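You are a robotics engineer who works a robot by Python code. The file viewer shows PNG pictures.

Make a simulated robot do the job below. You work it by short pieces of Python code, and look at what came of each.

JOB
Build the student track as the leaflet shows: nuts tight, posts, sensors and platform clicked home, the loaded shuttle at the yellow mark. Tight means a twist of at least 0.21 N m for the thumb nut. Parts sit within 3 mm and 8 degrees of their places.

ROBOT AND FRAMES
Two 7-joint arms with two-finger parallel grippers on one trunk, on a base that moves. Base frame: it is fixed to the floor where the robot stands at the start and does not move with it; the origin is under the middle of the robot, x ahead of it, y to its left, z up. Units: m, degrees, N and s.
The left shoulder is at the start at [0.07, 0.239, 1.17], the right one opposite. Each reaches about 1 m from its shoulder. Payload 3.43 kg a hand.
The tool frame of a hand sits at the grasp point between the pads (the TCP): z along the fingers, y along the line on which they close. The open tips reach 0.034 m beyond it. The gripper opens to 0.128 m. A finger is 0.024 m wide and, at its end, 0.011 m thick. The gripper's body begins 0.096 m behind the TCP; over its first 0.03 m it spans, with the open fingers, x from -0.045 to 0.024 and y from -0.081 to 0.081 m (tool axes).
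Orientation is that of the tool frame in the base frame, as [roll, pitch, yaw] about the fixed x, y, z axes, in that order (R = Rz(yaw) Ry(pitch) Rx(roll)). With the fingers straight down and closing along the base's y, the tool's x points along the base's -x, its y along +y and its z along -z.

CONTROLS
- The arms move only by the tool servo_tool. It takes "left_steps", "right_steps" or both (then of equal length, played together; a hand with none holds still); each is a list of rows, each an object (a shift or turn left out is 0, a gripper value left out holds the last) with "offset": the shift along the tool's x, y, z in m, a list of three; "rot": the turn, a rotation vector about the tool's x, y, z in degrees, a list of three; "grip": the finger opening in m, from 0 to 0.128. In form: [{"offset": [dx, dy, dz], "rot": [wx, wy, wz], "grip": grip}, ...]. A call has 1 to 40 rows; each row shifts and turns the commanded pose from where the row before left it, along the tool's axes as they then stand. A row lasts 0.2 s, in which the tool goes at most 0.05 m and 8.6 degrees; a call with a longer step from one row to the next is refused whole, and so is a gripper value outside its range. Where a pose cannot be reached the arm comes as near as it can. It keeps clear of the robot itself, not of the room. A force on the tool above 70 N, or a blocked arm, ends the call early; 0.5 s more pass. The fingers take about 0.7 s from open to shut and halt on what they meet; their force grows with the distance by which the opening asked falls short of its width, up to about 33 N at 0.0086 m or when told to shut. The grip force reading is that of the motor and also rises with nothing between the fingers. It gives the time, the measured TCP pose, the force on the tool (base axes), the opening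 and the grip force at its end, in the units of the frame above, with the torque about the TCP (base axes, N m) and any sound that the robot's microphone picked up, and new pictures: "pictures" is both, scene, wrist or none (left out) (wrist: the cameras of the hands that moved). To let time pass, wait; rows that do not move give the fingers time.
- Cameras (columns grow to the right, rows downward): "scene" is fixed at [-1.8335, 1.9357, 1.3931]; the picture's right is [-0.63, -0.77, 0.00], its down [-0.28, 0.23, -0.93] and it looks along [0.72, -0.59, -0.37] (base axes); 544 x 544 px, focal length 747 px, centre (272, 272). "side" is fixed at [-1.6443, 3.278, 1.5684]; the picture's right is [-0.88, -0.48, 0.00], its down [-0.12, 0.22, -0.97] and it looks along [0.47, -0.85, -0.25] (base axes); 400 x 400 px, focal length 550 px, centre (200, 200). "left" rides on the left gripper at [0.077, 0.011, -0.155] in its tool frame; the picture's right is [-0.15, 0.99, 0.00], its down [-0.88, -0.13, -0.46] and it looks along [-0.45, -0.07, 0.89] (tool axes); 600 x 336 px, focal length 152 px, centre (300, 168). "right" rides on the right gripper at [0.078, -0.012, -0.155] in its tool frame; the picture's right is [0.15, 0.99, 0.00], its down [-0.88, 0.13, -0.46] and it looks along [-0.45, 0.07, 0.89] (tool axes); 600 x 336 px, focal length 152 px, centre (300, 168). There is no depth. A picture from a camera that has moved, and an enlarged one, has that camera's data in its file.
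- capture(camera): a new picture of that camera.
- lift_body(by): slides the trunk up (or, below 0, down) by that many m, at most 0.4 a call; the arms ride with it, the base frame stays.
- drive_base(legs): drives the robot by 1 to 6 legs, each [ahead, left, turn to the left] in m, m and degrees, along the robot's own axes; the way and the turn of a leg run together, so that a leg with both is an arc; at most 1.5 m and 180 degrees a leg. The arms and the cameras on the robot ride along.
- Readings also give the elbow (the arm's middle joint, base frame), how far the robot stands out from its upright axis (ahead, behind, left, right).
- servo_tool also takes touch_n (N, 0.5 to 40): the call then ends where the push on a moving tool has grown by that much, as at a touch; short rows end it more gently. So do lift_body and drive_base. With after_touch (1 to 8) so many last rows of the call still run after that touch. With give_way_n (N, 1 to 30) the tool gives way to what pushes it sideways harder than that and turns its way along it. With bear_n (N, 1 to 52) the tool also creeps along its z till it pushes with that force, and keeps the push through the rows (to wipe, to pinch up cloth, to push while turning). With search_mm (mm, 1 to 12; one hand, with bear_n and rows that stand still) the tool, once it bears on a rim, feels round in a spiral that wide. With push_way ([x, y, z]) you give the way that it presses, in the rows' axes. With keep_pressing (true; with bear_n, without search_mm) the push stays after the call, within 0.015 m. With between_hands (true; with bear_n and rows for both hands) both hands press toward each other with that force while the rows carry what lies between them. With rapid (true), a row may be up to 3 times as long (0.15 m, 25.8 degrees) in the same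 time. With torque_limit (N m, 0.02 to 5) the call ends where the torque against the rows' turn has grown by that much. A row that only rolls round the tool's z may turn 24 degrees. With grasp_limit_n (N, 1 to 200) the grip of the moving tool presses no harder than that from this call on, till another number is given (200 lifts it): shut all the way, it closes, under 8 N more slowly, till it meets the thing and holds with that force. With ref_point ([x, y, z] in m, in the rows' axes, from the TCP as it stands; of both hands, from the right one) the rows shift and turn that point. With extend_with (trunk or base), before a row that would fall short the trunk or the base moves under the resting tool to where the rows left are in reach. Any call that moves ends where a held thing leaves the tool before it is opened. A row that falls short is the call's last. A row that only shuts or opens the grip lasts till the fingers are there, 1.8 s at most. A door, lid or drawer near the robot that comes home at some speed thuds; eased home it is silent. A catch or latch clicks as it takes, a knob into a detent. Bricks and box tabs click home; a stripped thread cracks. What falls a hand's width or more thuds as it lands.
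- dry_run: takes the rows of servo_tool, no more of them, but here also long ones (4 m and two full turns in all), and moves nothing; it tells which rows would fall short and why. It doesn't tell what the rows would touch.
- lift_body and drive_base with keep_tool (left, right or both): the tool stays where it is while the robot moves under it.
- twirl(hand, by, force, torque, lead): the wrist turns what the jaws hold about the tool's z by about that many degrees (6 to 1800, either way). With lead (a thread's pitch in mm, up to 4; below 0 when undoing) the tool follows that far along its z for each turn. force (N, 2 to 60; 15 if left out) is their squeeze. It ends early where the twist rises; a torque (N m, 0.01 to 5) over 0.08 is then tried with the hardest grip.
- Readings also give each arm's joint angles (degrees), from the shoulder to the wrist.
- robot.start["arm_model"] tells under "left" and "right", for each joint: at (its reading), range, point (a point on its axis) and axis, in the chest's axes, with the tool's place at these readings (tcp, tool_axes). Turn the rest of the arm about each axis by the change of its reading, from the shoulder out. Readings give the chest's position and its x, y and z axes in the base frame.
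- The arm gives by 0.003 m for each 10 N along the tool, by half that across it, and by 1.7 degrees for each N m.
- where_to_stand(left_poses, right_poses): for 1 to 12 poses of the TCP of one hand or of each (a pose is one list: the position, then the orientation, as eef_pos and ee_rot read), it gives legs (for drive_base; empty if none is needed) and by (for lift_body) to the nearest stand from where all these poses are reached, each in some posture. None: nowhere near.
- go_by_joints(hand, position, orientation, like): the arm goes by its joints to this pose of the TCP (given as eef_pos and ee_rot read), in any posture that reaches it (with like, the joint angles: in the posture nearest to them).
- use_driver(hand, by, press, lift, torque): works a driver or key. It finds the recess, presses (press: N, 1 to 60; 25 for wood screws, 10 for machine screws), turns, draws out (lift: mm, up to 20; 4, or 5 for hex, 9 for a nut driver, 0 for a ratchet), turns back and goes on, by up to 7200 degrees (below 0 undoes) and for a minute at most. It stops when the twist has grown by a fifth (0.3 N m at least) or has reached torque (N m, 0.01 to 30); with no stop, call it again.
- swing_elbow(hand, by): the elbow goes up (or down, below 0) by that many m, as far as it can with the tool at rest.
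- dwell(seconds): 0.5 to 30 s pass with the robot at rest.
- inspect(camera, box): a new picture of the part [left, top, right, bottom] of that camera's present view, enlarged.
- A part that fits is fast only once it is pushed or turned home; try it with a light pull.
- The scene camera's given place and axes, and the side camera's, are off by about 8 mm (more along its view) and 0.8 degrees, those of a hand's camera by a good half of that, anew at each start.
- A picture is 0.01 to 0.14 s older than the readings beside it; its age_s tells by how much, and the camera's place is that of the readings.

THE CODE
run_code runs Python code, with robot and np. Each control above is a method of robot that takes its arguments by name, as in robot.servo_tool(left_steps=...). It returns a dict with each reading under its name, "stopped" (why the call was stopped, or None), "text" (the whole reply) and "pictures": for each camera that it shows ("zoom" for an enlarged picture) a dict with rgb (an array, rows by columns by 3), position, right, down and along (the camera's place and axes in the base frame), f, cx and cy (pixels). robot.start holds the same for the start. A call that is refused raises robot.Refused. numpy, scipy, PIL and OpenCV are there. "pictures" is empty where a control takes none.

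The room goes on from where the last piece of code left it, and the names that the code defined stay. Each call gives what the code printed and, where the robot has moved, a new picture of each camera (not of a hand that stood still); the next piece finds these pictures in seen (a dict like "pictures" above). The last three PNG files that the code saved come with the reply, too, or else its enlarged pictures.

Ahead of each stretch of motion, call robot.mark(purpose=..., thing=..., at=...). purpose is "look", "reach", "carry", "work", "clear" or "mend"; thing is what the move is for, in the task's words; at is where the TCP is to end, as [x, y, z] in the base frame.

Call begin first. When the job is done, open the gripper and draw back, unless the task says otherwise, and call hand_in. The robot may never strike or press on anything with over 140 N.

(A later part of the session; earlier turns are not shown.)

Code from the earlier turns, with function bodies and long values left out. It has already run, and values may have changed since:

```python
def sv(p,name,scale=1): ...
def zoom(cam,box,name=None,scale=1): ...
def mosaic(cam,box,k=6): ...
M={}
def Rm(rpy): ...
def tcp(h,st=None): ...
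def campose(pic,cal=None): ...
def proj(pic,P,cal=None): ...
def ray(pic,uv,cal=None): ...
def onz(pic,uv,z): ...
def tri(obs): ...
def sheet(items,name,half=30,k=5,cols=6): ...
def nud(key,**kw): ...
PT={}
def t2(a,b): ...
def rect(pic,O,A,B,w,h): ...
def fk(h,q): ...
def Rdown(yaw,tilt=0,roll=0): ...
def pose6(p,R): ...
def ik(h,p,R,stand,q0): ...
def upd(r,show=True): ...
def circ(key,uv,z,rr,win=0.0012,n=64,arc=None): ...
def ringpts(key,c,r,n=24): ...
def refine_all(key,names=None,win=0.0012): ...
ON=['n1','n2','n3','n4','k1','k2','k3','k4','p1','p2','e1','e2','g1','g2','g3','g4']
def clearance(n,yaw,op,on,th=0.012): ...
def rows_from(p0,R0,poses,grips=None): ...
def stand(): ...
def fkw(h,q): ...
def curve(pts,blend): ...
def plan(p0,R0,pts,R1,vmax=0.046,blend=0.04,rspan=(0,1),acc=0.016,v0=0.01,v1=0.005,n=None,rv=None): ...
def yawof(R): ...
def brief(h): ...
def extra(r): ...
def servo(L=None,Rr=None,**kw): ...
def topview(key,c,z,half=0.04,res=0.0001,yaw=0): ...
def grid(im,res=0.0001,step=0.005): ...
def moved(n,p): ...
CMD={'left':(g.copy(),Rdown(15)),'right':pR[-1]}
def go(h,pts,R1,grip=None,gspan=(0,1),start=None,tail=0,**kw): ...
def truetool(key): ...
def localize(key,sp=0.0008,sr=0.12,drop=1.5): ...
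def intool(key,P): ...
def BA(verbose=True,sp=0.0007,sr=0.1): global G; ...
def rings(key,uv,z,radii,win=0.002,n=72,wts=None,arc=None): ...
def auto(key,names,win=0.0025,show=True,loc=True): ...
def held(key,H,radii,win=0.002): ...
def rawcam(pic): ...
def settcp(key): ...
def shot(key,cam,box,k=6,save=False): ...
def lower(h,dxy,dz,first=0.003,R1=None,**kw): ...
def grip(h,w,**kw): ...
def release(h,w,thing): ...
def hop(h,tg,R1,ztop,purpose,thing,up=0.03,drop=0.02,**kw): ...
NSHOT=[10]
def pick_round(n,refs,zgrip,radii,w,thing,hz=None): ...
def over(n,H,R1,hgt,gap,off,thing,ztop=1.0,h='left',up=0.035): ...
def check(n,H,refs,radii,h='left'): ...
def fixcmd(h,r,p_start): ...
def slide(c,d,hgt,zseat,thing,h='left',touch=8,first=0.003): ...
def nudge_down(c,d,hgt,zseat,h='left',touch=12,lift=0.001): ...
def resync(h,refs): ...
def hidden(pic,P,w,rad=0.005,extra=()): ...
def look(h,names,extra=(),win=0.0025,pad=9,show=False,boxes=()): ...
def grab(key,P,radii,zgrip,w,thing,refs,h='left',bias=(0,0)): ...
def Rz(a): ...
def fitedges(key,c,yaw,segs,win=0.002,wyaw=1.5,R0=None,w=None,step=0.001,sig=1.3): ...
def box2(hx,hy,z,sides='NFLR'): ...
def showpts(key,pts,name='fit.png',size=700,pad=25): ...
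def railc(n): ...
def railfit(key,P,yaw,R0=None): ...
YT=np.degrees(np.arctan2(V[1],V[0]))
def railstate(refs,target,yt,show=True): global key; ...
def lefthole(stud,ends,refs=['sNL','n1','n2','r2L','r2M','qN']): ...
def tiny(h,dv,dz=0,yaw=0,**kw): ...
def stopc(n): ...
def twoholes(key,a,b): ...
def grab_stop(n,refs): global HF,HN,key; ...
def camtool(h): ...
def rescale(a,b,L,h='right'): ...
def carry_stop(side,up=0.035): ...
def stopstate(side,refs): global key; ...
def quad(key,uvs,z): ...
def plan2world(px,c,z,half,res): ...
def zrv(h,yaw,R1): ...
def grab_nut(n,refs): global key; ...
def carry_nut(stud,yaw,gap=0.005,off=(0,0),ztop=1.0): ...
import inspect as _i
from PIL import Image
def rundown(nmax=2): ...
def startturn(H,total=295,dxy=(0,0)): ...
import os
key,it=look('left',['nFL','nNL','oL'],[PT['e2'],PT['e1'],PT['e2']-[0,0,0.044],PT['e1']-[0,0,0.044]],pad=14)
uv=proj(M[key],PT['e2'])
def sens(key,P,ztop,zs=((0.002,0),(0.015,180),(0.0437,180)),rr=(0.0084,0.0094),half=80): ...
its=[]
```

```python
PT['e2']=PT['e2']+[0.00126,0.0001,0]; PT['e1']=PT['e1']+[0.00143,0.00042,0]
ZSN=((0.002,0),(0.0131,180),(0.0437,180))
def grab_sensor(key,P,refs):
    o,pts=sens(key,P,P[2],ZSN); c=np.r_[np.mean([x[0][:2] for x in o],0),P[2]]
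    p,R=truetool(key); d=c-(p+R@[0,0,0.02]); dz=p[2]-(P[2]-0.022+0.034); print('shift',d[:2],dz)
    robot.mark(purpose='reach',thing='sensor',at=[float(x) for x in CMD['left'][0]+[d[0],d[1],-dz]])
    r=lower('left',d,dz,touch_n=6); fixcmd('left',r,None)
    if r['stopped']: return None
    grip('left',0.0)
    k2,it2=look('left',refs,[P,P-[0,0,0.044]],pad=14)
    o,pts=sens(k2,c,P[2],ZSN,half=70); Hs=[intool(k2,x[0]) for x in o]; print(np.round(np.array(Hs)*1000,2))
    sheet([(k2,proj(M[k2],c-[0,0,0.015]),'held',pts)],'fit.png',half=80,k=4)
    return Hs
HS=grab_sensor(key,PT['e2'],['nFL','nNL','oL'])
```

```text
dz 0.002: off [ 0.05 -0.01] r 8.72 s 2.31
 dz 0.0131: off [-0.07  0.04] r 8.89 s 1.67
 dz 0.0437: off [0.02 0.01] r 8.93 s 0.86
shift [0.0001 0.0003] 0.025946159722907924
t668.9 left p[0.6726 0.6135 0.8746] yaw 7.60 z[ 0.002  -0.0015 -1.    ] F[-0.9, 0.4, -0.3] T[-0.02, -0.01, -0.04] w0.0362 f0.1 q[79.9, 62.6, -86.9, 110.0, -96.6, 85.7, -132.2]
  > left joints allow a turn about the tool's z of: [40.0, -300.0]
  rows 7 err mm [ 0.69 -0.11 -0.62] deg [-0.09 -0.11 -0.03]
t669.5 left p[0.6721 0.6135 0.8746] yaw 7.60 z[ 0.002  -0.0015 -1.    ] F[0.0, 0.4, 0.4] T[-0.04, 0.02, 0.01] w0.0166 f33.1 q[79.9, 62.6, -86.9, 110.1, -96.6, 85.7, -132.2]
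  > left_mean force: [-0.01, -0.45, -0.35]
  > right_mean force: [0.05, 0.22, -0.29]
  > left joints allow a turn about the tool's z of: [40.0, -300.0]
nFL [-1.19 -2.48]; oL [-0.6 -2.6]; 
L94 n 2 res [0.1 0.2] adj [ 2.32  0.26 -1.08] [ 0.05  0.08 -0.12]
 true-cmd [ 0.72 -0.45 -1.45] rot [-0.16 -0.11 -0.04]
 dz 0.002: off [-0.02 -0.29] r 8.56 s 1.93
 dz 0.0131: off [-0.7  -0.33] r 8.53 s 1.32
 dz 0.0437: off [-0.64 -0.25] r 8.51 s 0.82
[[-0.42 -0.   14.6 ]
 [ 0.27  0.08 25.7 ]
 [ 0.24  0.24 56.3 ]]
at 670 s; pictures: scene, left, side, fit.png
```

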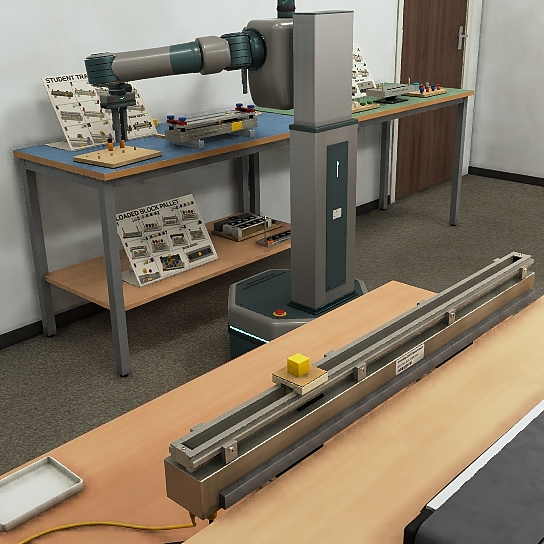

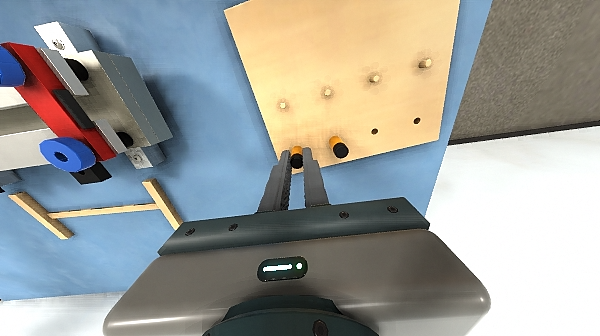

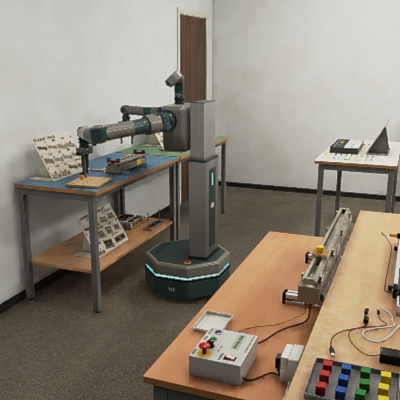

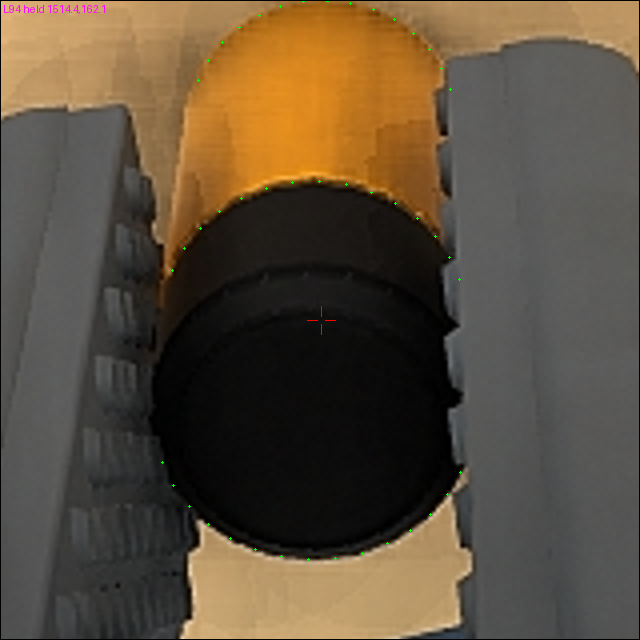

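```python
RS=(0.00873,0.00893,0.00893)
def held_sensor(key,Hsh,half=65):
    """returns shoulder centre (world) from three rings; Hsh = shoulder in tool"""
    p,R=truetool(key); cp,_=campose(M[key]); out=[]; pts=[]
    for (dz,side),r0 in zip(ZSN,RS):
        P=p+R@(Hsh-[0,0,0.0437-dz]); a0=np.degrees(np.arctan2(P[1]-cp[1],P[0]-cp[0]))+side
        uv,c,rad,s=circ(key,proj(M[key],P),P[2],(r0-0.0001,r0+0.0001),win=0.001,arc=[(a0-half,a0+half)])
        a=np.radians(np.linspace(a0-half,a0+half,15)); pts.append(proj(M[key],c+np.c_[np.cos(a),np.sin(a),0*a]*rad))
        c=c+(rad-r0)*1.05*np.array([np.cos(np.radians(a0)),np.sin(np.radians(a0)),0]); out.append(intool(key,c))
    print(' rings in tool',np.round(np.array(out)*1000,2).tolist())
    return np.array(out),(key,proj(M[key],p+R@(Hsh-[0,0,0.028])),'held',np.vstack(pts))
HSH=np.array([-0.0002,0.0001,0.0563]); o,_=held_sensor('L94',HSH)
print(PT['oR'],PT['oL'])
ON.remove('e2')
r=over('oR',HSH,Rdown(YT),0.0,0.020,(0.0015,-0.0003),'sensor',ztop=1.0,up=0.03)
key,it=look('left',['nFR','nNR','nFL','nNL','oL','fM'],[PT['oR'],PT['oR']+[0,0,0.065]],pad=14)
o,i2=held_sensor(key,HSH); p,R=truetool(key); d=PT['oR']-(p+R@np.r_[o[:,:2].mean(0),0.066]); print('to socket',np.round(d*1000,2))
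sheet(it,'a.png',half=45,k=2,cols=9); sheet([i2],'fit.png',half=110,k=3)
```

```text
rings in tool [[-0.25, 0.02, 14.6], [-0.1, 0.02, 25.7], [-0.2, 0.17, 56.3]]
[0.7069 0.1472 0.8583] [0.6831 0.3257 0.8581]
t673.9 left p[0.705  0.1464 0.9362] yaw 7.60 z[ 0.002  -0.0015 -1.    ] F[-1.0, 0.0, 0.2] T[0.0, -0.01, -0.02] w0.0166 f33.4 q[88.5, 6.0, -87.5, 99.1, -91.5, 92.4, -86.8]
  > left joints allow a turn about the tool's z of: [80.0, -260.0]
  rows 16 err mm [-0.25 -1.    1.65] deg [-0.09 -0.11 -0.03]
nFR [0.42 0.22]; nNR [0.6  0.24]; nFL [ 0.47 -0.32]; nNL [ 0.68 -0.72]; oL [ 0.65 -0.24]; fM [ 1.2 -0.4]; 
drop [('fM', 2.9)]
L95 n 5 res [0.3 0.2 0.8 0.3 0.4] adj [-0.04  0.12  0.45] [-0.03  0.17 -0.01]
 true-cmd [-0.19  0.02  1.57] rot [-0.06  0.08  0.13]
 rings in tool [[-0.25, 0.04, 14.6], [-0.17, 0.07, 25.7], [-0.06, 0.22, 56.3]]
to socket [  1.83  -0.26 -11.87]
at 674 s; pictures: scene, left, side, a.png, fit.png
```

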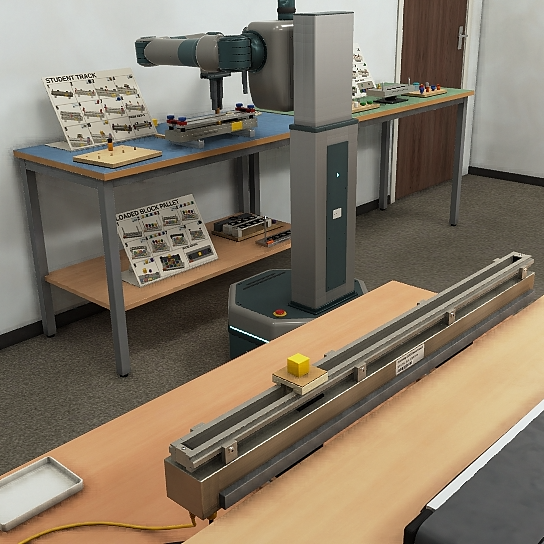

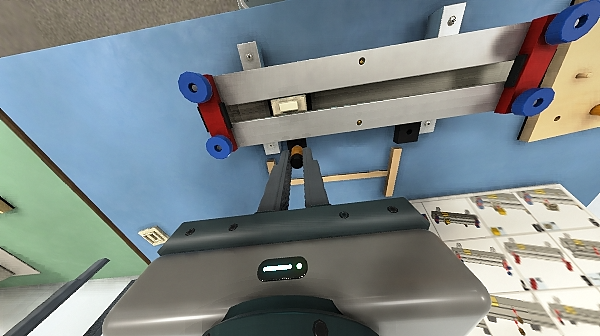

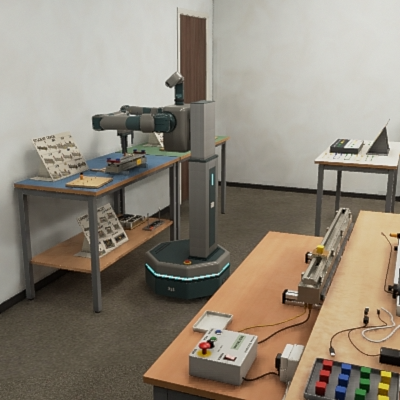

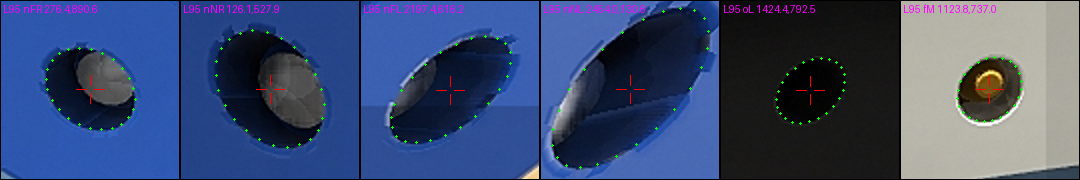

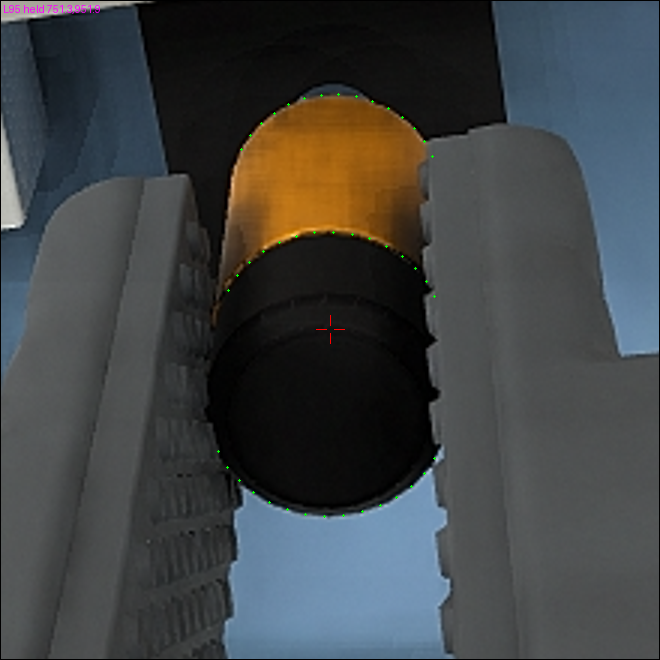

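```python
def sensor_state(n):
    key,it=look('left',['nFR','nNR','nFL','nNL']+[x for x in('oL','oR') if x!=n and x not in FULL],[PT[n],PT[n]+[0,0,0.065]],pad=14)
    o,i2=held_sensor(key,HSH); p,R=truetool(key); d=PT[n]-(p+R@np.r_[o[:,:2].mean(0),HSH[2]]); print('shoulder to socket',np.round(d*1000,2))
    sheet([i2],'fit.png',half=110,k=3); return d
FULL=[]
robot.mark(purpose='carry',thing='sensor',at=[float(x) for x in CMD['left'][0]+[d[0],d[1],-0.021]])
r=lower('left',d*0.8,0.021,first=0.004,touch_n=4,vmax=0.003); fixcmd('left',r,None)
d=sensor_state('oR')
```

```text
t675.8 left p[0.7066 0.1462 0.9172] yaw 7.60 z[ 0.0039 -0.003  -1.    ] F[0.6, -0.6, 1.9] T[-0.08, -0.03, 0.03] w0.0166 f33.2 q[86.9, 6.2, -88.8, 98.9, -93.4, 91.0, -87.1]
  > left joints allow a turn about the tool's z of: [80.0, -260.0]
  rows 8 err mm [-0.12 -0.99  3.65] deg [-0.17 -0.22 -0.03]
nFR [0.65 0.1 ]; nNR [0.58 0.14]; nFL [0.59 1.07]; oL [0.9  0.61]; 
L96 n 4 res [0.2 0.1 0.1 0.5] adj [-0.28  0.06 -0.17] [-0.08  0.11 -0.  ]
 true-cmd [-0.34  0.37  2.34] rot [-0.27 -0.12  0.12]
 rings in tool [[-0.25, 0.03, 14.6], [-0.19, 0.03, 25.7], [-0.09, 0.2, 56.3]]
shoulder to socket [ 0.27 -0.18 -1.34]
at 676 s; pictures: scene, left, side, fit.png
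```

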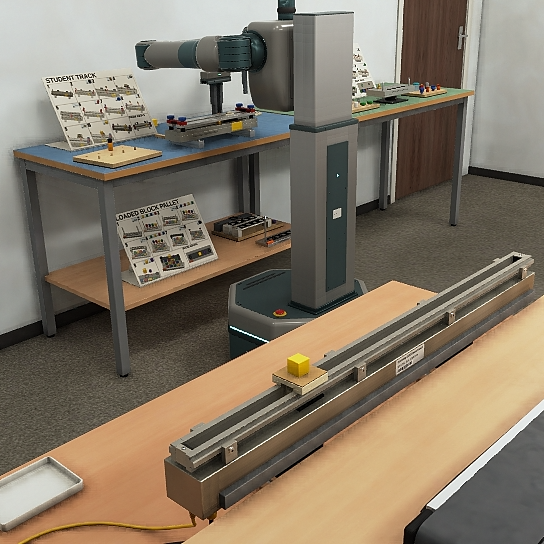

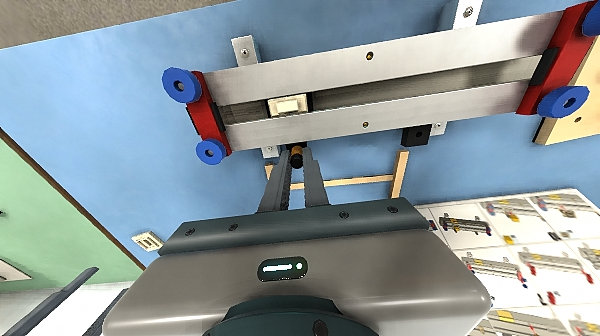

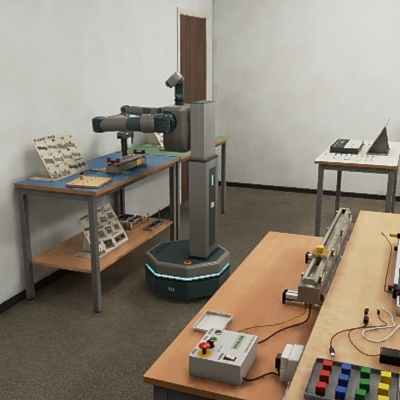

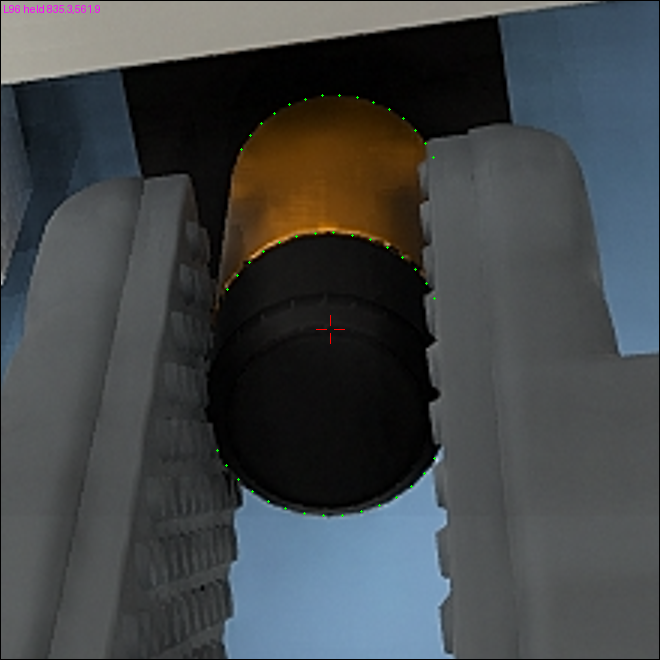

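```python
robot.mark(purpose='work',thing='sensor',at=[float(x) for x in tcp('left')[0]-[0,0,0.0015]])
r=servo([{}]*5,None,bear_n=16)
d=sensor_state('oR')
```

```text
t677.0 left p[0.7059 0.146  0.9145] yaw 7.80 z[ 0.0076 -0.0042 -1.    ] F[2.8, -2.2, 16.0] T[-0.03, 0.04, -0.03] w0.0166 f32.6 q[86.7, 6.1, -88.8, 98.7, -93.6, 90.9, -87.3]
  > left_mean force: [2.1, -2.19, 12.01]
  > right_mean force: [-0.07, 0.14, 0.08]
  > left joints allow a turn about the tool's z of: [80.0, -260.0]
  > heard: snap
nFR [ 0.85 -0.93]; nNR [ 0.45 -1.19]; nFL [-0.67  1.4 ]; oL [0.1  0.57]; 
L97 n 4 res [0.3 0.1 0.2 0.7] adj [ 0.15  0.65 -0.96] [-0.04  0.09 -0.19]
 true-cmd [-0.05  0.1   1.39] rot [-0.29 -0.3   0.12]
 rings in tool [[-0.32, 0.04, 14.6], [-0.23, 0.03, 25.7], [-0.05, 0.17, 56.3]]
shoulder to socket [-0.21  0.11 -0.39]
at 677 s; pictures: scene, side, fit.png
```

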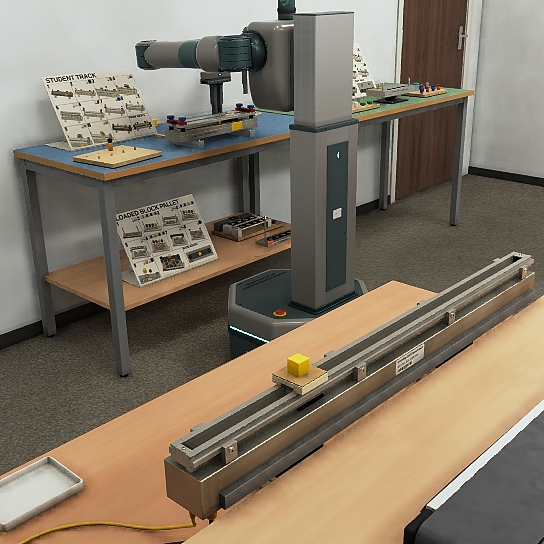

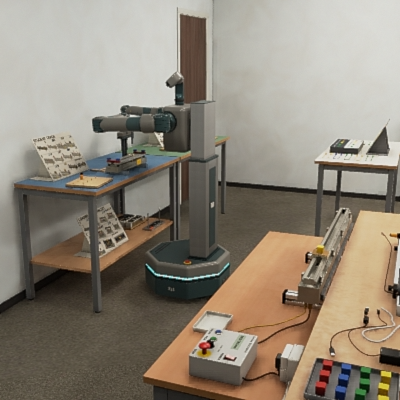

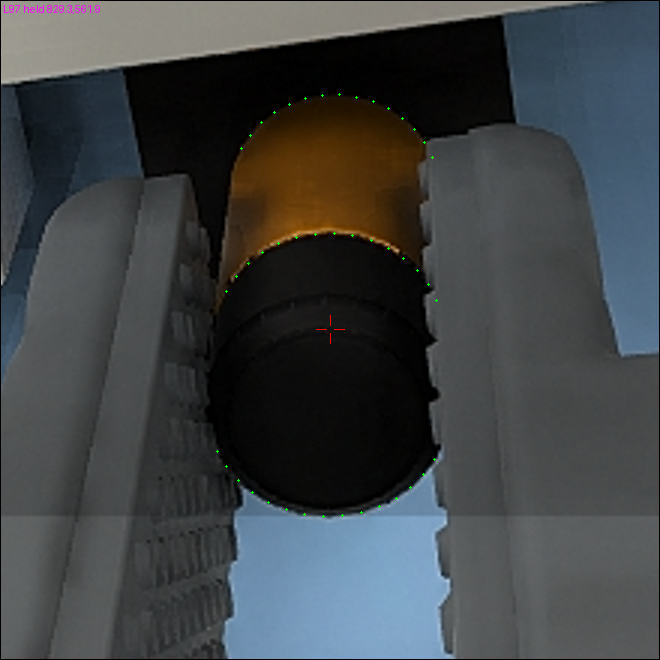

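```python
robot.mark(purpose='work',thing='sensor',at=[float(x) for x in tcp('left')[0]+[0,0,0.0005]])
r=servo([{'offset':[0,0,-z]} for z in (0.0025,0.0025,0.0013,0.0007)]+[{}]*3,None)
```

```text
t678.5 left p[0.7059 0.146  0.9145] yaw 7.80 z[ 0.0076 -0.0042 -1.    ] F[0.4, -2.4, -0.3] T[-0.06, -0.03, 0.0] w0.0166 f33.1 q[86.8, 6.2, -88.8, 99.0, -93.6, 90.9, -87.1]
  > left_mean force: [1.41, -2.49, -0.18]
  > right_mean force: [0.03, 0.18, -0.03]
  > left joints allow a turn about the tool's z of: [80.0, -260.0]
at 679 s; pictures: scene, side
```

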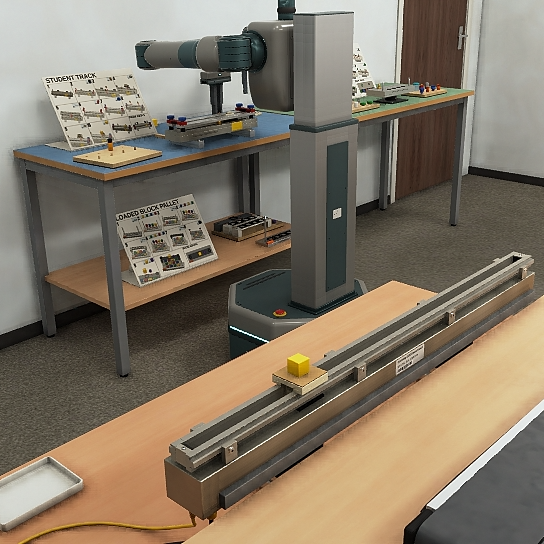

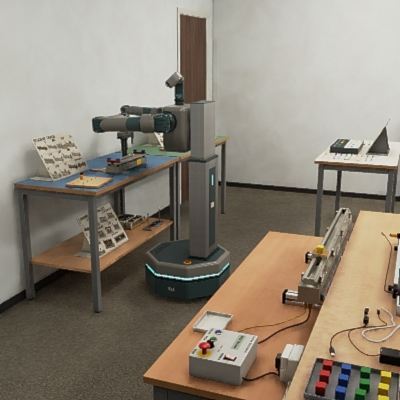

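```python
o=tcp('left')[1].T@np.array([0.0002,-0.0004,0.0011])
r=servo([{'offset':[float(x) for x in o]}]+[{}]*3,None)
```

```text
t679.4 left p[0.7059 0.146  0.9145] yaw 7.80 z[ 0.0076 -0.0042 -1.    ] F[0.2, -1.9, -2.4] T[-0.04, -0.04, 0.01] w0.0166 f33.0 q[86.8, 6.2, -88.8, 99.0, -93.6, 90.9, -87.1]
  > left_mean force: [1.09, -2.31, -2.12]
  > right_mean force: [-0.02, 0.4, 0.08]
  > left joints allow a turn about the tool's z of: [80.0, -260.0]
at 679 s; pictures: scene, side
```

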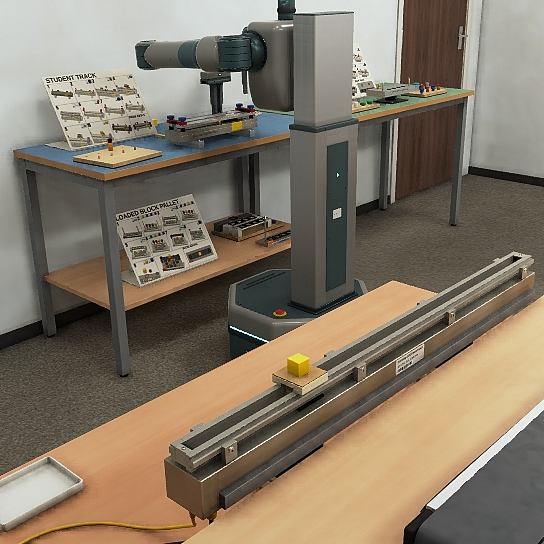

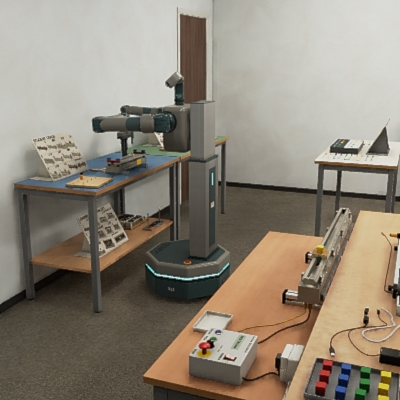

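```python
FULL.append('oR')
release('left',0.036,'sensor')
key,it=look('left',['nFR','nNR','nFL','nNL','oL'],[PT['oR'],PT['oR']+[0,0,0.05]],pad=14)
o,pts=sens(key,PT['oR']+[0,0,0.0437],PT['oR'][2]+0.0437,ZSN); sheet([(key,proj(M[key],PT['oR']+[0,0,0.03]),'set',pts)],'a.png',half=80,k=3)
p,R=truetool(key); CMD['left']=(np.r_[CMD['left'][0][:2]+[0.0002,-0.0004],p[2]-0.0015],CMD['left'][1])
r=hop('left',PT['e1']+[-0.0008,0,0.042],Rdown(YT),0.985,'reach','sensor',up=0.03,drop=0.02)
key,it=look('left',['nFL','nNL','oL'],[PT['e1'],PT['e1']-[0,0,0.044]],pad=14)
sheet(it,'fit.png',half=45,k=2,cols=9)
```

```text
t680.3 left p[0.7071 0.146  0.9162] yaw 7.80 z[ 0.0059 -0.0045 -1.    ] F[0.0, 0.3, 1.0] T[-0.01, -0.02, 0.0] w0.0356 f0.0 q[86.9, 6.1, -88.8, 99.0, -93.4, 91.0, -87.1]
  > left_mean force: [0.61, -0.6, -0.81]
  > right_mean force: [0.22, -0.06, -0.03]
  > left joints allow a turn about the tool's z of: [80.0, -260.0]
nFR [ 0.73 -0.38]; nNR [ 0.52 -0.45]; nFL [-0.16  0.75]; oL [0.38 0.37]; 
L98 n 4 res [0.2 0.1 0.2 0.5] adj [ 0.03  0.32 -0.39] [-0.03  0.12 -0.11]
 true-cmd [-0.61  0.22  2.53] rot [-0.26 -0.21  0.08]
 dz 0.002: off [ 0.34 -0.  ] r 8.75 s 1.73
 dz 0.0131: off [ 0.13 -0.  ] r 8.76 s 1.58
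 dz 0.0437: off [ 0.29 -0.03] r 9.02 s 1.13
t684.9 left p[0.6583 0.6695 0.9031] yaw 7.80 z[ 0.0059 -0.0045 -1.    ] F[-0.3, -0.5, -0.6] T[0.03, 0.02, 0.0] w0.0356 f0.1 q[81.3, 68.4, -84.0, 108.1, -93.7, 88.5, -140.3]
  > left joints allow a turn about the tool's z of: [30.0, -310.0]
  rows 17 err mm [ 0.22 -0.32 -0.1 ] deg [-0.26 -0.34  0.17]
nFL [-0.07 -1.63]; oL [ 0.22 -1.52]; 
L99 n 2 res [0.1 0.2] adj [ 0.82  0.25 -0.85] [-0.01  0.02 -0.08]
 true-cmd [ 0.48  0.59 -0.33] rot [-0.24 -0.22 -0.05]
at 685 s; pictures: scene, left, side, a.png, fit.png
```

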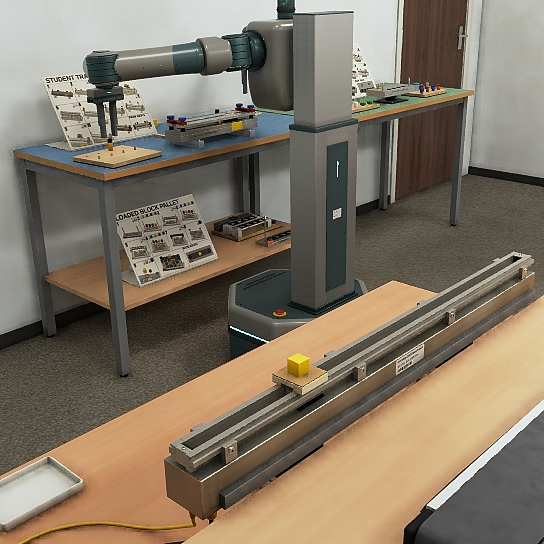

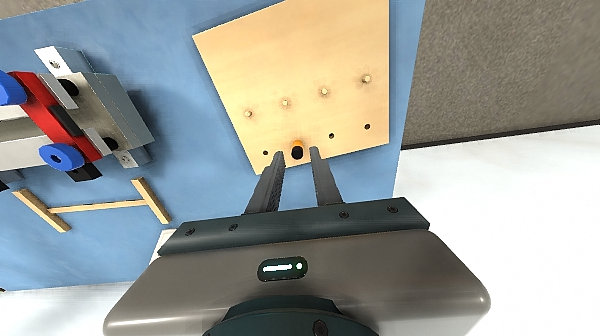

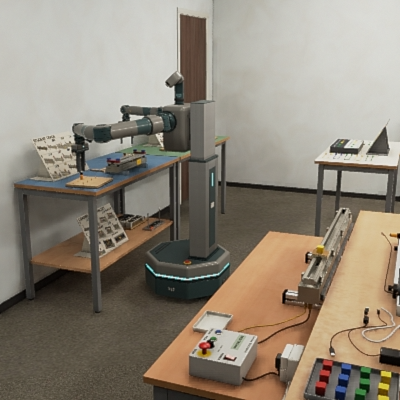

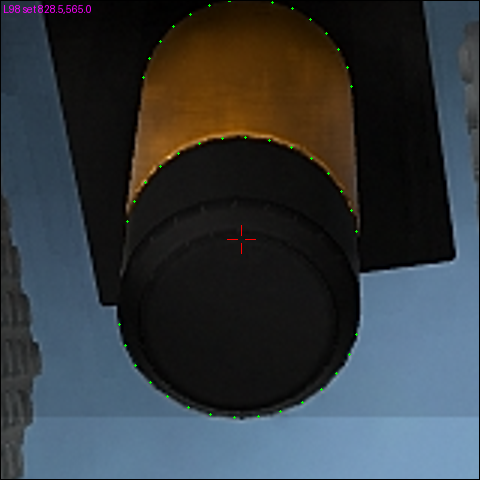

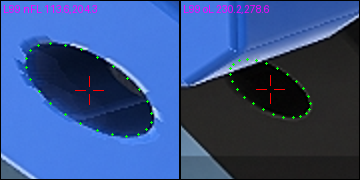

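```python
HS=grab_sensor(key,PT['e1'],['nFL'])
if HS is not None:
    k2='L%d'%(NSHOT[0]-1); HSH=np.r_[0,0,HS[2][2]]; o,_=held_sensor(k2,HSH); HSH=np.r_[o[:,:2].mean(0),HSH[2]]; print(HSH)
    ON.remove('e1')
    r=over('oL',HSH,Rdown(YT),0.0,0.019,(0.0,0.0002),'sensor',ztop=1.0,up=0.03)
    d=sensor_state('oL')
```

```text
dz 0.002: off [-0.23  0.48] r 8.73 s 2.32
 dz 0.0131: off [-0.29  0.53] r 8.95 s 1.71
 dz 0.0437: off [-0.3   0.52] r 8.93 s 0.9
shift [-0.  0.] 0.029667221067959382
t687.0 left p[0.6585 0.6697 0.8735] yaw 7.80 z[ 0.0059 -0.0045 -1.    ] F[0.2, 0.8, -0.3] T[0.0, -0.03, 0.01] w0.0356 f0.1 q[78.5, 68.2, -84.8, 107.5, -95.8, 85.5, -140.5]
  > left joints allow a turn about the tool's z of: [30.0, -310.0]
  rows 8 err mm [ 0.45 -0.12 -0.03] deg [-0.26 -0.34  0.17]
t687.6 left p[0.6582 0.6692 0.8732] yaw 7.70 z[ 0.0024 -0.005  -1.    ] F[0.3, 0.5, 1.2] T[0.0, 0.0, 0.01] w0.017 f33.4 q[78.5, 68.0, -84.8, 107.4, -95.7, 85.5, -140.4]
  > left_mean force: [0.1, 0.04, -0.38]
  > right_mean force: [-0.07, -0.29, 0.41]
  > left joints allow a turn about the tool's z of: [30.0, -310.0]
nFL [-0.2  -0.67]; 
L100 n 1 res [0.] adj [ 0.2   0.11 -0.14] [ 0.02 -0.01  0.02]
 true-cmd [-0.15  0.29  0.46] rot [-0.23 -0.17  0.17]
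 dz 0.002: off [-0.34 -0.3 ] r 8.62 s 1.94
 dz 0.0131: off [-1.15 -0.36] r 8.48 s 1.36
 dz 0.0437: off [-1.09 -0.3 ] r 8.55 s 0.86
[[-0.31 -0.07 14.8 ]
 [ 0.52  0.03 25.89]
 [ 0.53  0.22 56.49]]
 rings in tool [[-0.2, -0.06, 14.79], [0.06, -0.04, 25.89], [0.13, 0.14, 56.49]]
[-0.      0.      0.0565]
t691.6 left p[0.6826 0.3262 0.9341] yaw 7.70 z[ 0.0042 -0.0047 -1.    ] F[0.4, -0.9, -0.3] T[0.03, 0.03, -0.02] w0.017 f33.1 q[87.0, 30.3, -85.7, 115.6, -91.5, 93.2, -94.6]
  > left joints allow a turn about the tool's z of: [70.0, -270.0]
  rows 14 err mm [-0.46  0.69  0.47] deg [-0.27 -0.24  0.07]
nFR [ 0.32 -0.22]; nNR [ 0.36 -0.32]; nFL [ 0.23 -0.22]; nNL [ 0.45 -0.39]; 
L101 n 4 res [0.2 0.2 0.8 0.4] adj [-0.31 -0.14  0.37] [0.09 0.01 0.  ]
 true-cmd [0.53 1.84 0.48] rot [-0.21 -0.1   0.11]
 rings in tool [[-0.21, -0.04, 14.79], [-0.02, -0.04, 25.89], [0.22, 0.19, 56.49]]
shoulder to socket [ -0.63  -1.46 -19.48]
at 692 s; pictures: scene, left, side, fit.png
```

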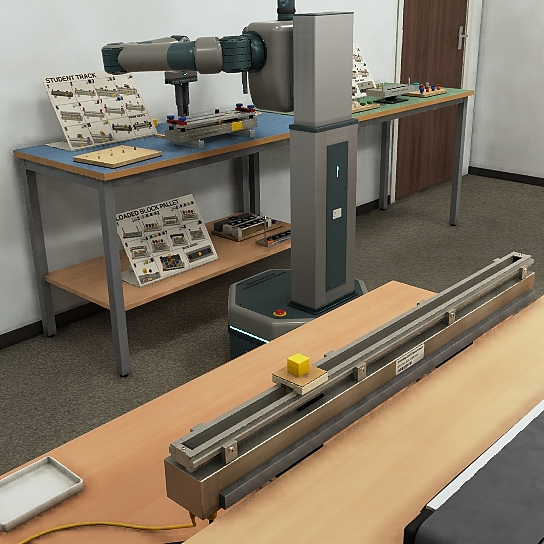

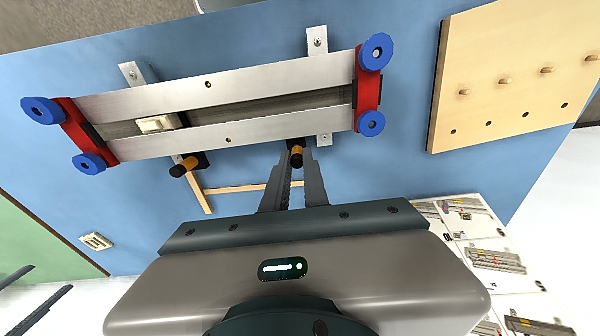

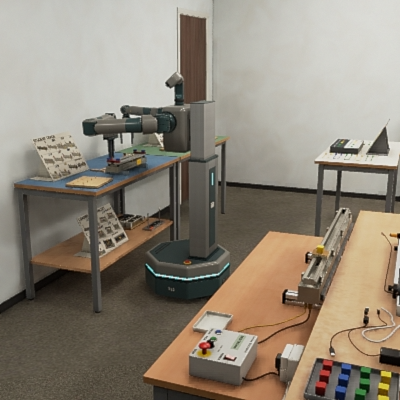

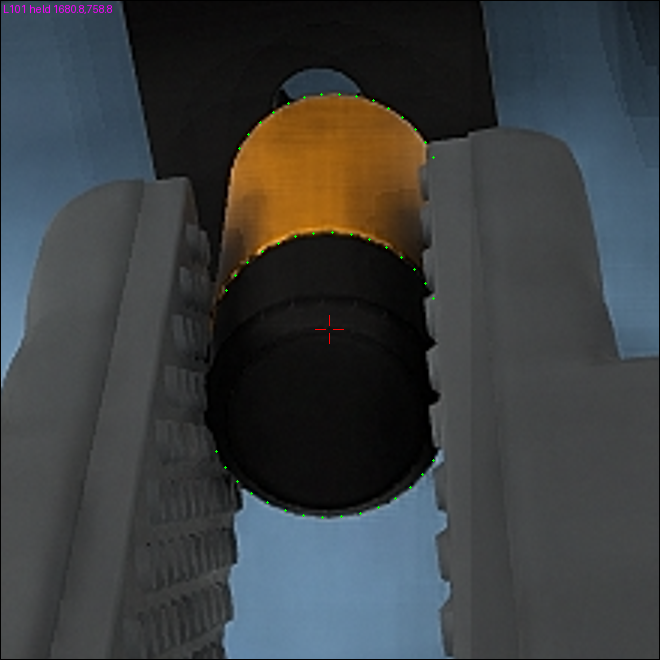

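```python
robot.mark(purpose='carry',thing='sensor',at=[float(x) for x in CMD['left'][0]+[d[0],d[1],-0.019]])
r=lower('left',d*0.8,0.019,first=0.004,touch_n=4,vmax=0.003); fixcmd('left',r,None)
d=sensor_state('oL')
```

```text
t693.3 left p[0.6815 0.3249 0.9244] yaw 7.70 z[ 0.0024 -0.005  -1.    ] F[-0.8, 0.1, 1.0] T[0.02, 0.0, -0.01] w0.017 f33.1 q[86.2, 30.3, -86.2, 115.9, -92.5, 92.8, -94.4]
  > left joints allow a turn about the tool's z of: [70.0, -270.0]
  > stopped in row 6 (left hand): the force on the tool changed by as much as was asked; the commanded pose now lies on the row's line, as far along as the tool got
  STOPPED stopped in row 6 (left hand): the force on the tool changed by as much as was asked; the commanded pose now lies on the row's line, as far along as the tool got
  rows 7 err mm [-1.06  0.56  9.77] deg [-0.28 -0.14  0.07]
nFR [-1.39  0.08]; nNR [-1.44  0.18]; nFL [-1.5   0.19]; nNL [-1.19  0.01]; 
L102 n 4 res [0.1 0.  1.  0.3] adj [ 1.53 -0.69  0.52] [0.12 0.06 0.02]
 true-cmd [-0.73  1.83  0.05] rot [-0.22 -0.1   0.1 ]
 rings in tool [[-0.21, -0.04, 14.79], [-0.02, -0.03, 25.89], [0.25, 0.17, 56.49]]
shoulder to socket [ 1.15 -0.27 -9.82]
at 693 s; pictures: scene, left, side, fit.png
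```

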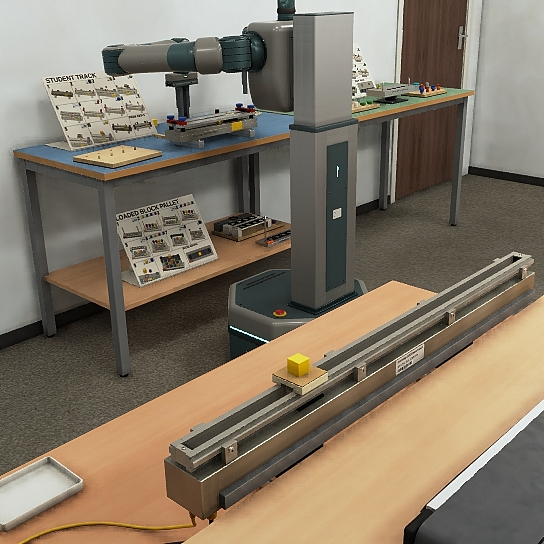

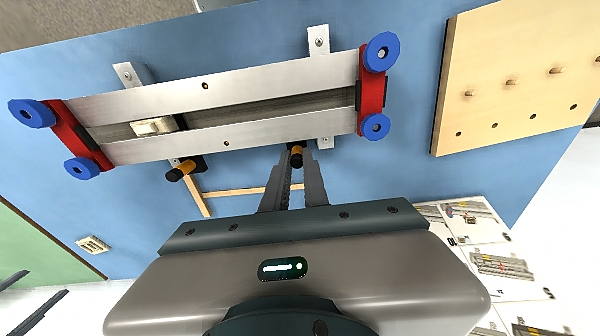

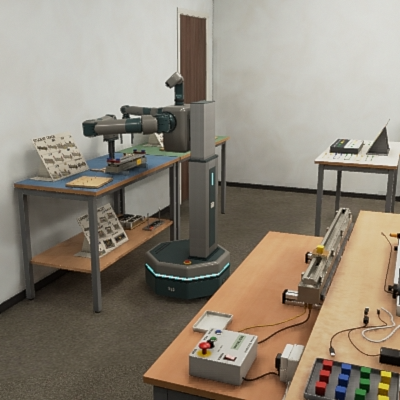

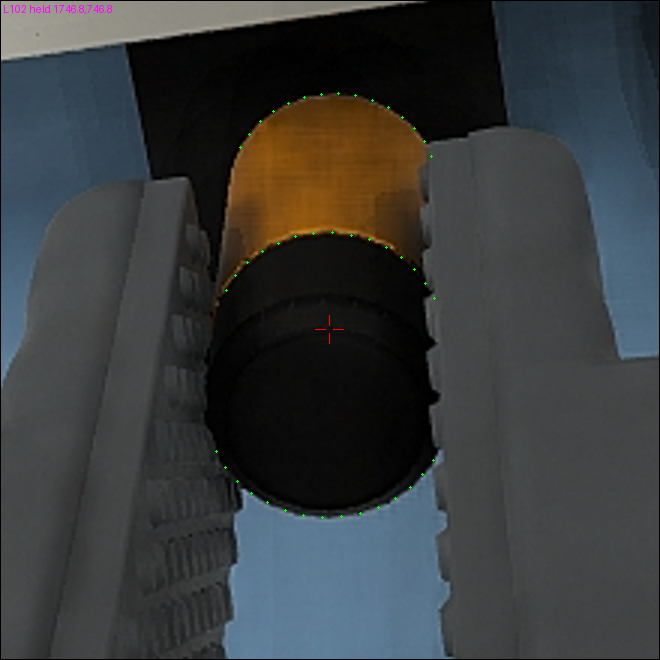

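```python
p0,R0=CMD['left']
r=go('left',[p0+[0.0008,-0.0003,0.0002],p0+[0.0008,-0.0003,-0.0093]],R0,blend=0.0003,v0=0.0008,v1=0.002,acc=0.0008,vmax=0.0025,touch_n=4); fixcmd('left',r,None)
d=sensor_state('oL')
```

```text
t694.7 left p[0.682  0.3253 0.9224] yaw 7.60 z[ 0.0022 -0.0032 -1.    ] F[0.2, 1.6, -0.9] T[0.14, -0.01, 0.0] w0.017 f33.4 q[86.0, 30.0, -86.3, 115.6, -92.8, 92.8, -94.4]
  > left joints allow a turn about the tool's z of: [70.0, -270.0]
  > stopped in row 4 (left hand): the force on the tool changed by as much as was asked; the commanded pose now lies on the row's line, as far along as the tool got
  STOPPED stopped in row 4 (left hand): the force on the tool changed by as much as was asked; the commanded pose now lies on the row's line, as far along as the tool got
  rows 5 err mm [-1.36  1.26  7.3 ] deg [-0.18 -0.13 -0.03]
nFR [ 0.12 -0.1 ]; nNR [0.12 0.08]; nFL [-0.32 -0.09]; nNL [-0.06 -0.45]; 
L103 n 4 res [0.1 0.1 1.2 0.4] adj [ 0.51 -0.1   0.47] [ 0.07  0.13 -0.05]
 true-cmd [-0.17  1.16 -0.11] rot [-0.1  -0.1   0.12]
 rings in tool [[-0.21, -0.03, 14.79], [-0.04, -0.03, 25.89], [0.23, 0.16, 56.49]]
shoulder to socket [-0.22  0.58 -7.66]
at 695 s; pictures: scene, side, fit.png
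```

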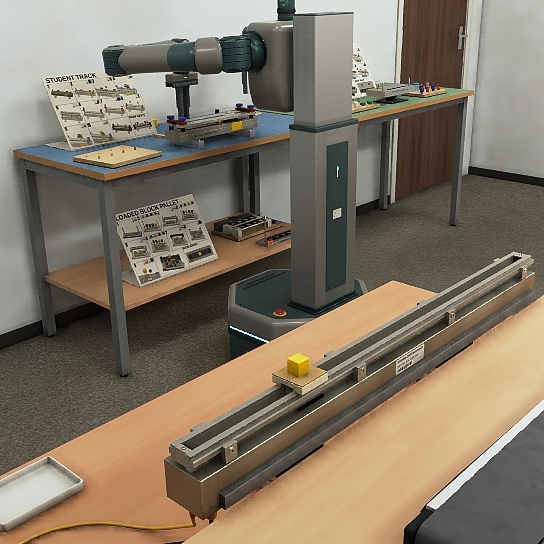

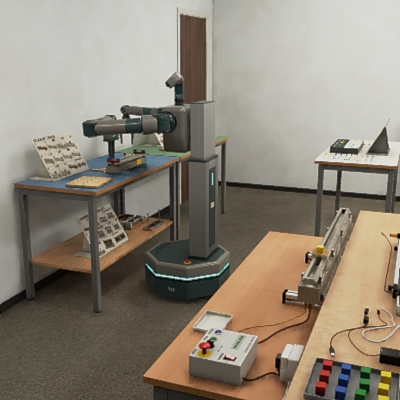

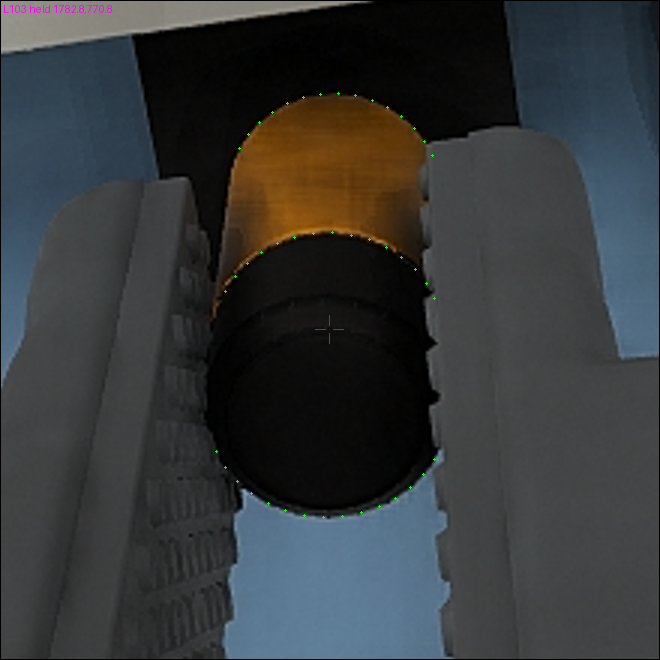

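```python
r=lower('left',np.array([0,0.0004]),0.0072,first=0.0008,touch_n=6,vmax=0.002); fixcmd('left',r,None)
d=sensor_state('oL')
```

```text
t695.9 left p[0.6829 0.3239 0.9149] yaw 7.60 z[ 0.0024 -0.005  -1.    ] F[-0.3, 0.7, 0.4] T[0.1, 0.03, 0.02] w0.017 f32.6 q[85.4, 30.0, -86.6, 115.5, -93.5, 92.4, -94.5]
  > left joints allow a turn about the tool's z of: [70.0, -270.0]
  rows 4 err mm [-0.46 -0.54 -0.3 ] deg [-0.28 -0.14 -0.03]
nFR [ 0.31 -2.62]; nNR [-0.29 -2.58]; nFL [-0.08  0.76]; nNL [-0.65  0.35]; 
L104 n 4 res [0.1 0.1 1.3 0.5] adj [ 0.59  0.16 -1.29] [0.01 0.06 0.  ]
 true-cmd [0.1  0.79 0.78] rot [-0.09 -0.12  0.08]
 rings in tool [[-0.2, -0.03, 14.79], [-0.04, -0.02, 25.89], [0.21, 0.16, 56.49]]
shoulder to socket [-0.52  0.53 -1.35]
at 696 s; pictures: scene, left, side, fit.png
```

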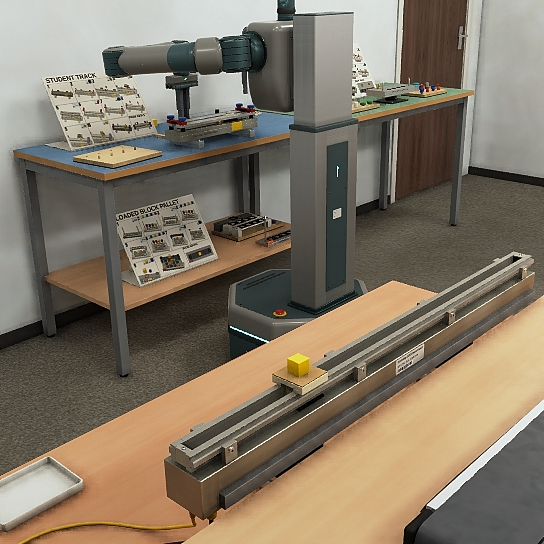

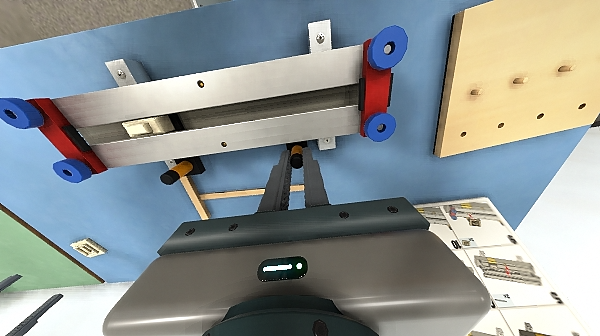

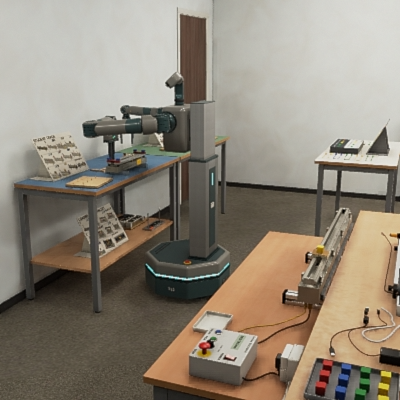

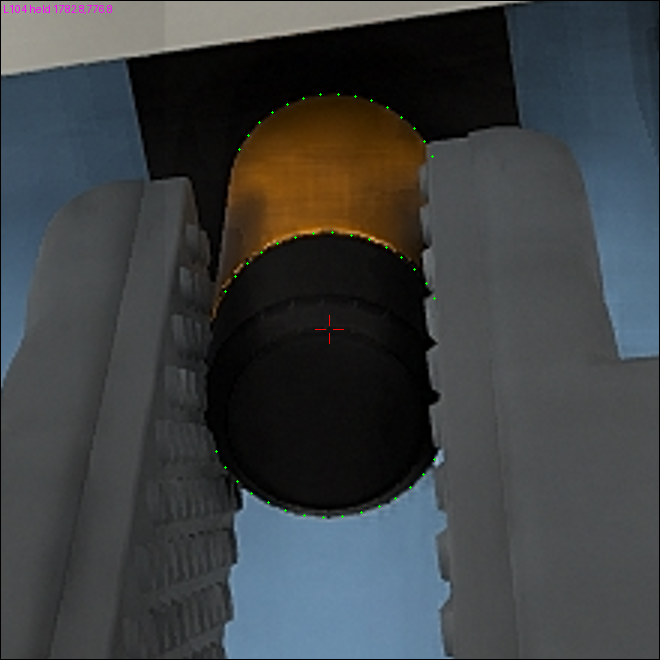

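```python
robot.mark(purpose='work',thing='sensor',at=[float(x) for x in tcp('left')[0]-[0,0,0.0012]])
r=servo([{}]*5,None,bear_n=16)
d=sensor_state('oL')
```

```text
t697.0 left p[0.6833 0.3263 0.9135] yaw 7.60 z[ 0.0039 -0.003  -1.    ] F[-2.8, 2.8, 16.3] T[0.1, 0.08, -0.04] w0.017 f32.3 q[85.2, 30.0, -86.7, 115.2, -93.8, 92.3, -94.8]
  > left_mean force: [-1.37, 3.23, 12.69]
  > right_mean force: [0.05, -0.2, 0.03]
  > left joints allow a turn about the tool's z of: [70.0, -270.0]
  > heard: snap
nFR [-0.02 -0.61]; nNR [-0.25 -0.61]; nFL [-0.77  0.3 ]; nNL [-0.6  -0.05]; 
L105 n 4 res [0.  0.1 1.3 0.4] adj [ 0.78 -0.53  0.16] [ 0.12  0.07 -0.06]
 true-cmd [-0.06  1.23 -0.75] rot [-0.1  -0.22  0.05]
 rings in tool [[-0.25, -0.02, 14.8], [-0.05, -0.01, 25.89], [0.21, 0.15, 56.49]]
shoulder to socket [-0.47  0.11  0.17]
at 697 s; pictures: scene, side, fit.png
```

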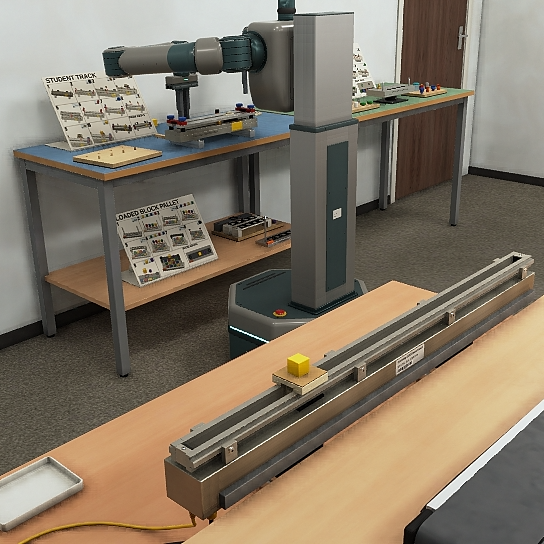

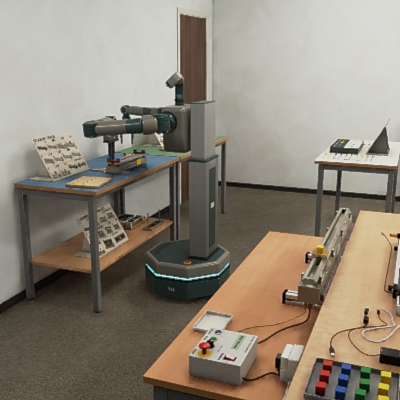

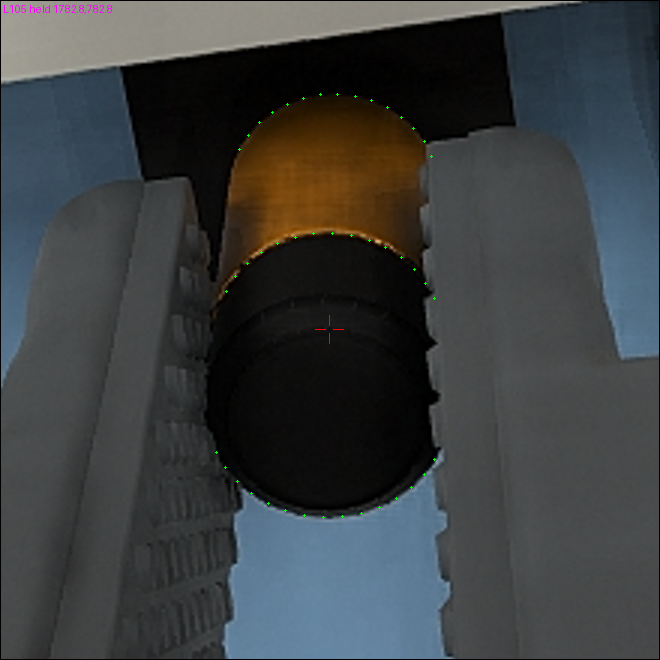

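```python
robot.mark(purpose='work',thing='sensor',at=[float(x) for x in tcp('left')[0]+[0,0,0.0005]])
o=tcp('left')[1].T@np.array([-0.0003,0.0005,0.0025])
r=servo([{'offset':[float(x) for x in o]}]+[{'offset':[0,0,-z]} for z in (0.0025,0.0016,0.0009,0.0005)]+[{}]*3,None)
```

```text
t698.7 left p[0.6835 0.3264 0.9135] yaw 7.60 z[ 0.0022 -0.0032 -1.    ] F[-1.3, 0.3, -3.6] T[0.03, 0.03, -0.04] w0.0169 f32.5 q[85.2, 30.1, -86.6, 115.5, -93.6, 92.4, -94.7]
  > left_mean force: [-1.47, -0.03, -3.84]
  > right_mean force: [-0.01, 0.15, 0.33]
  > left joints allow a turn about the tool's z of: [70.0, -270.0]
at 699 s; pictures: scene, side
```

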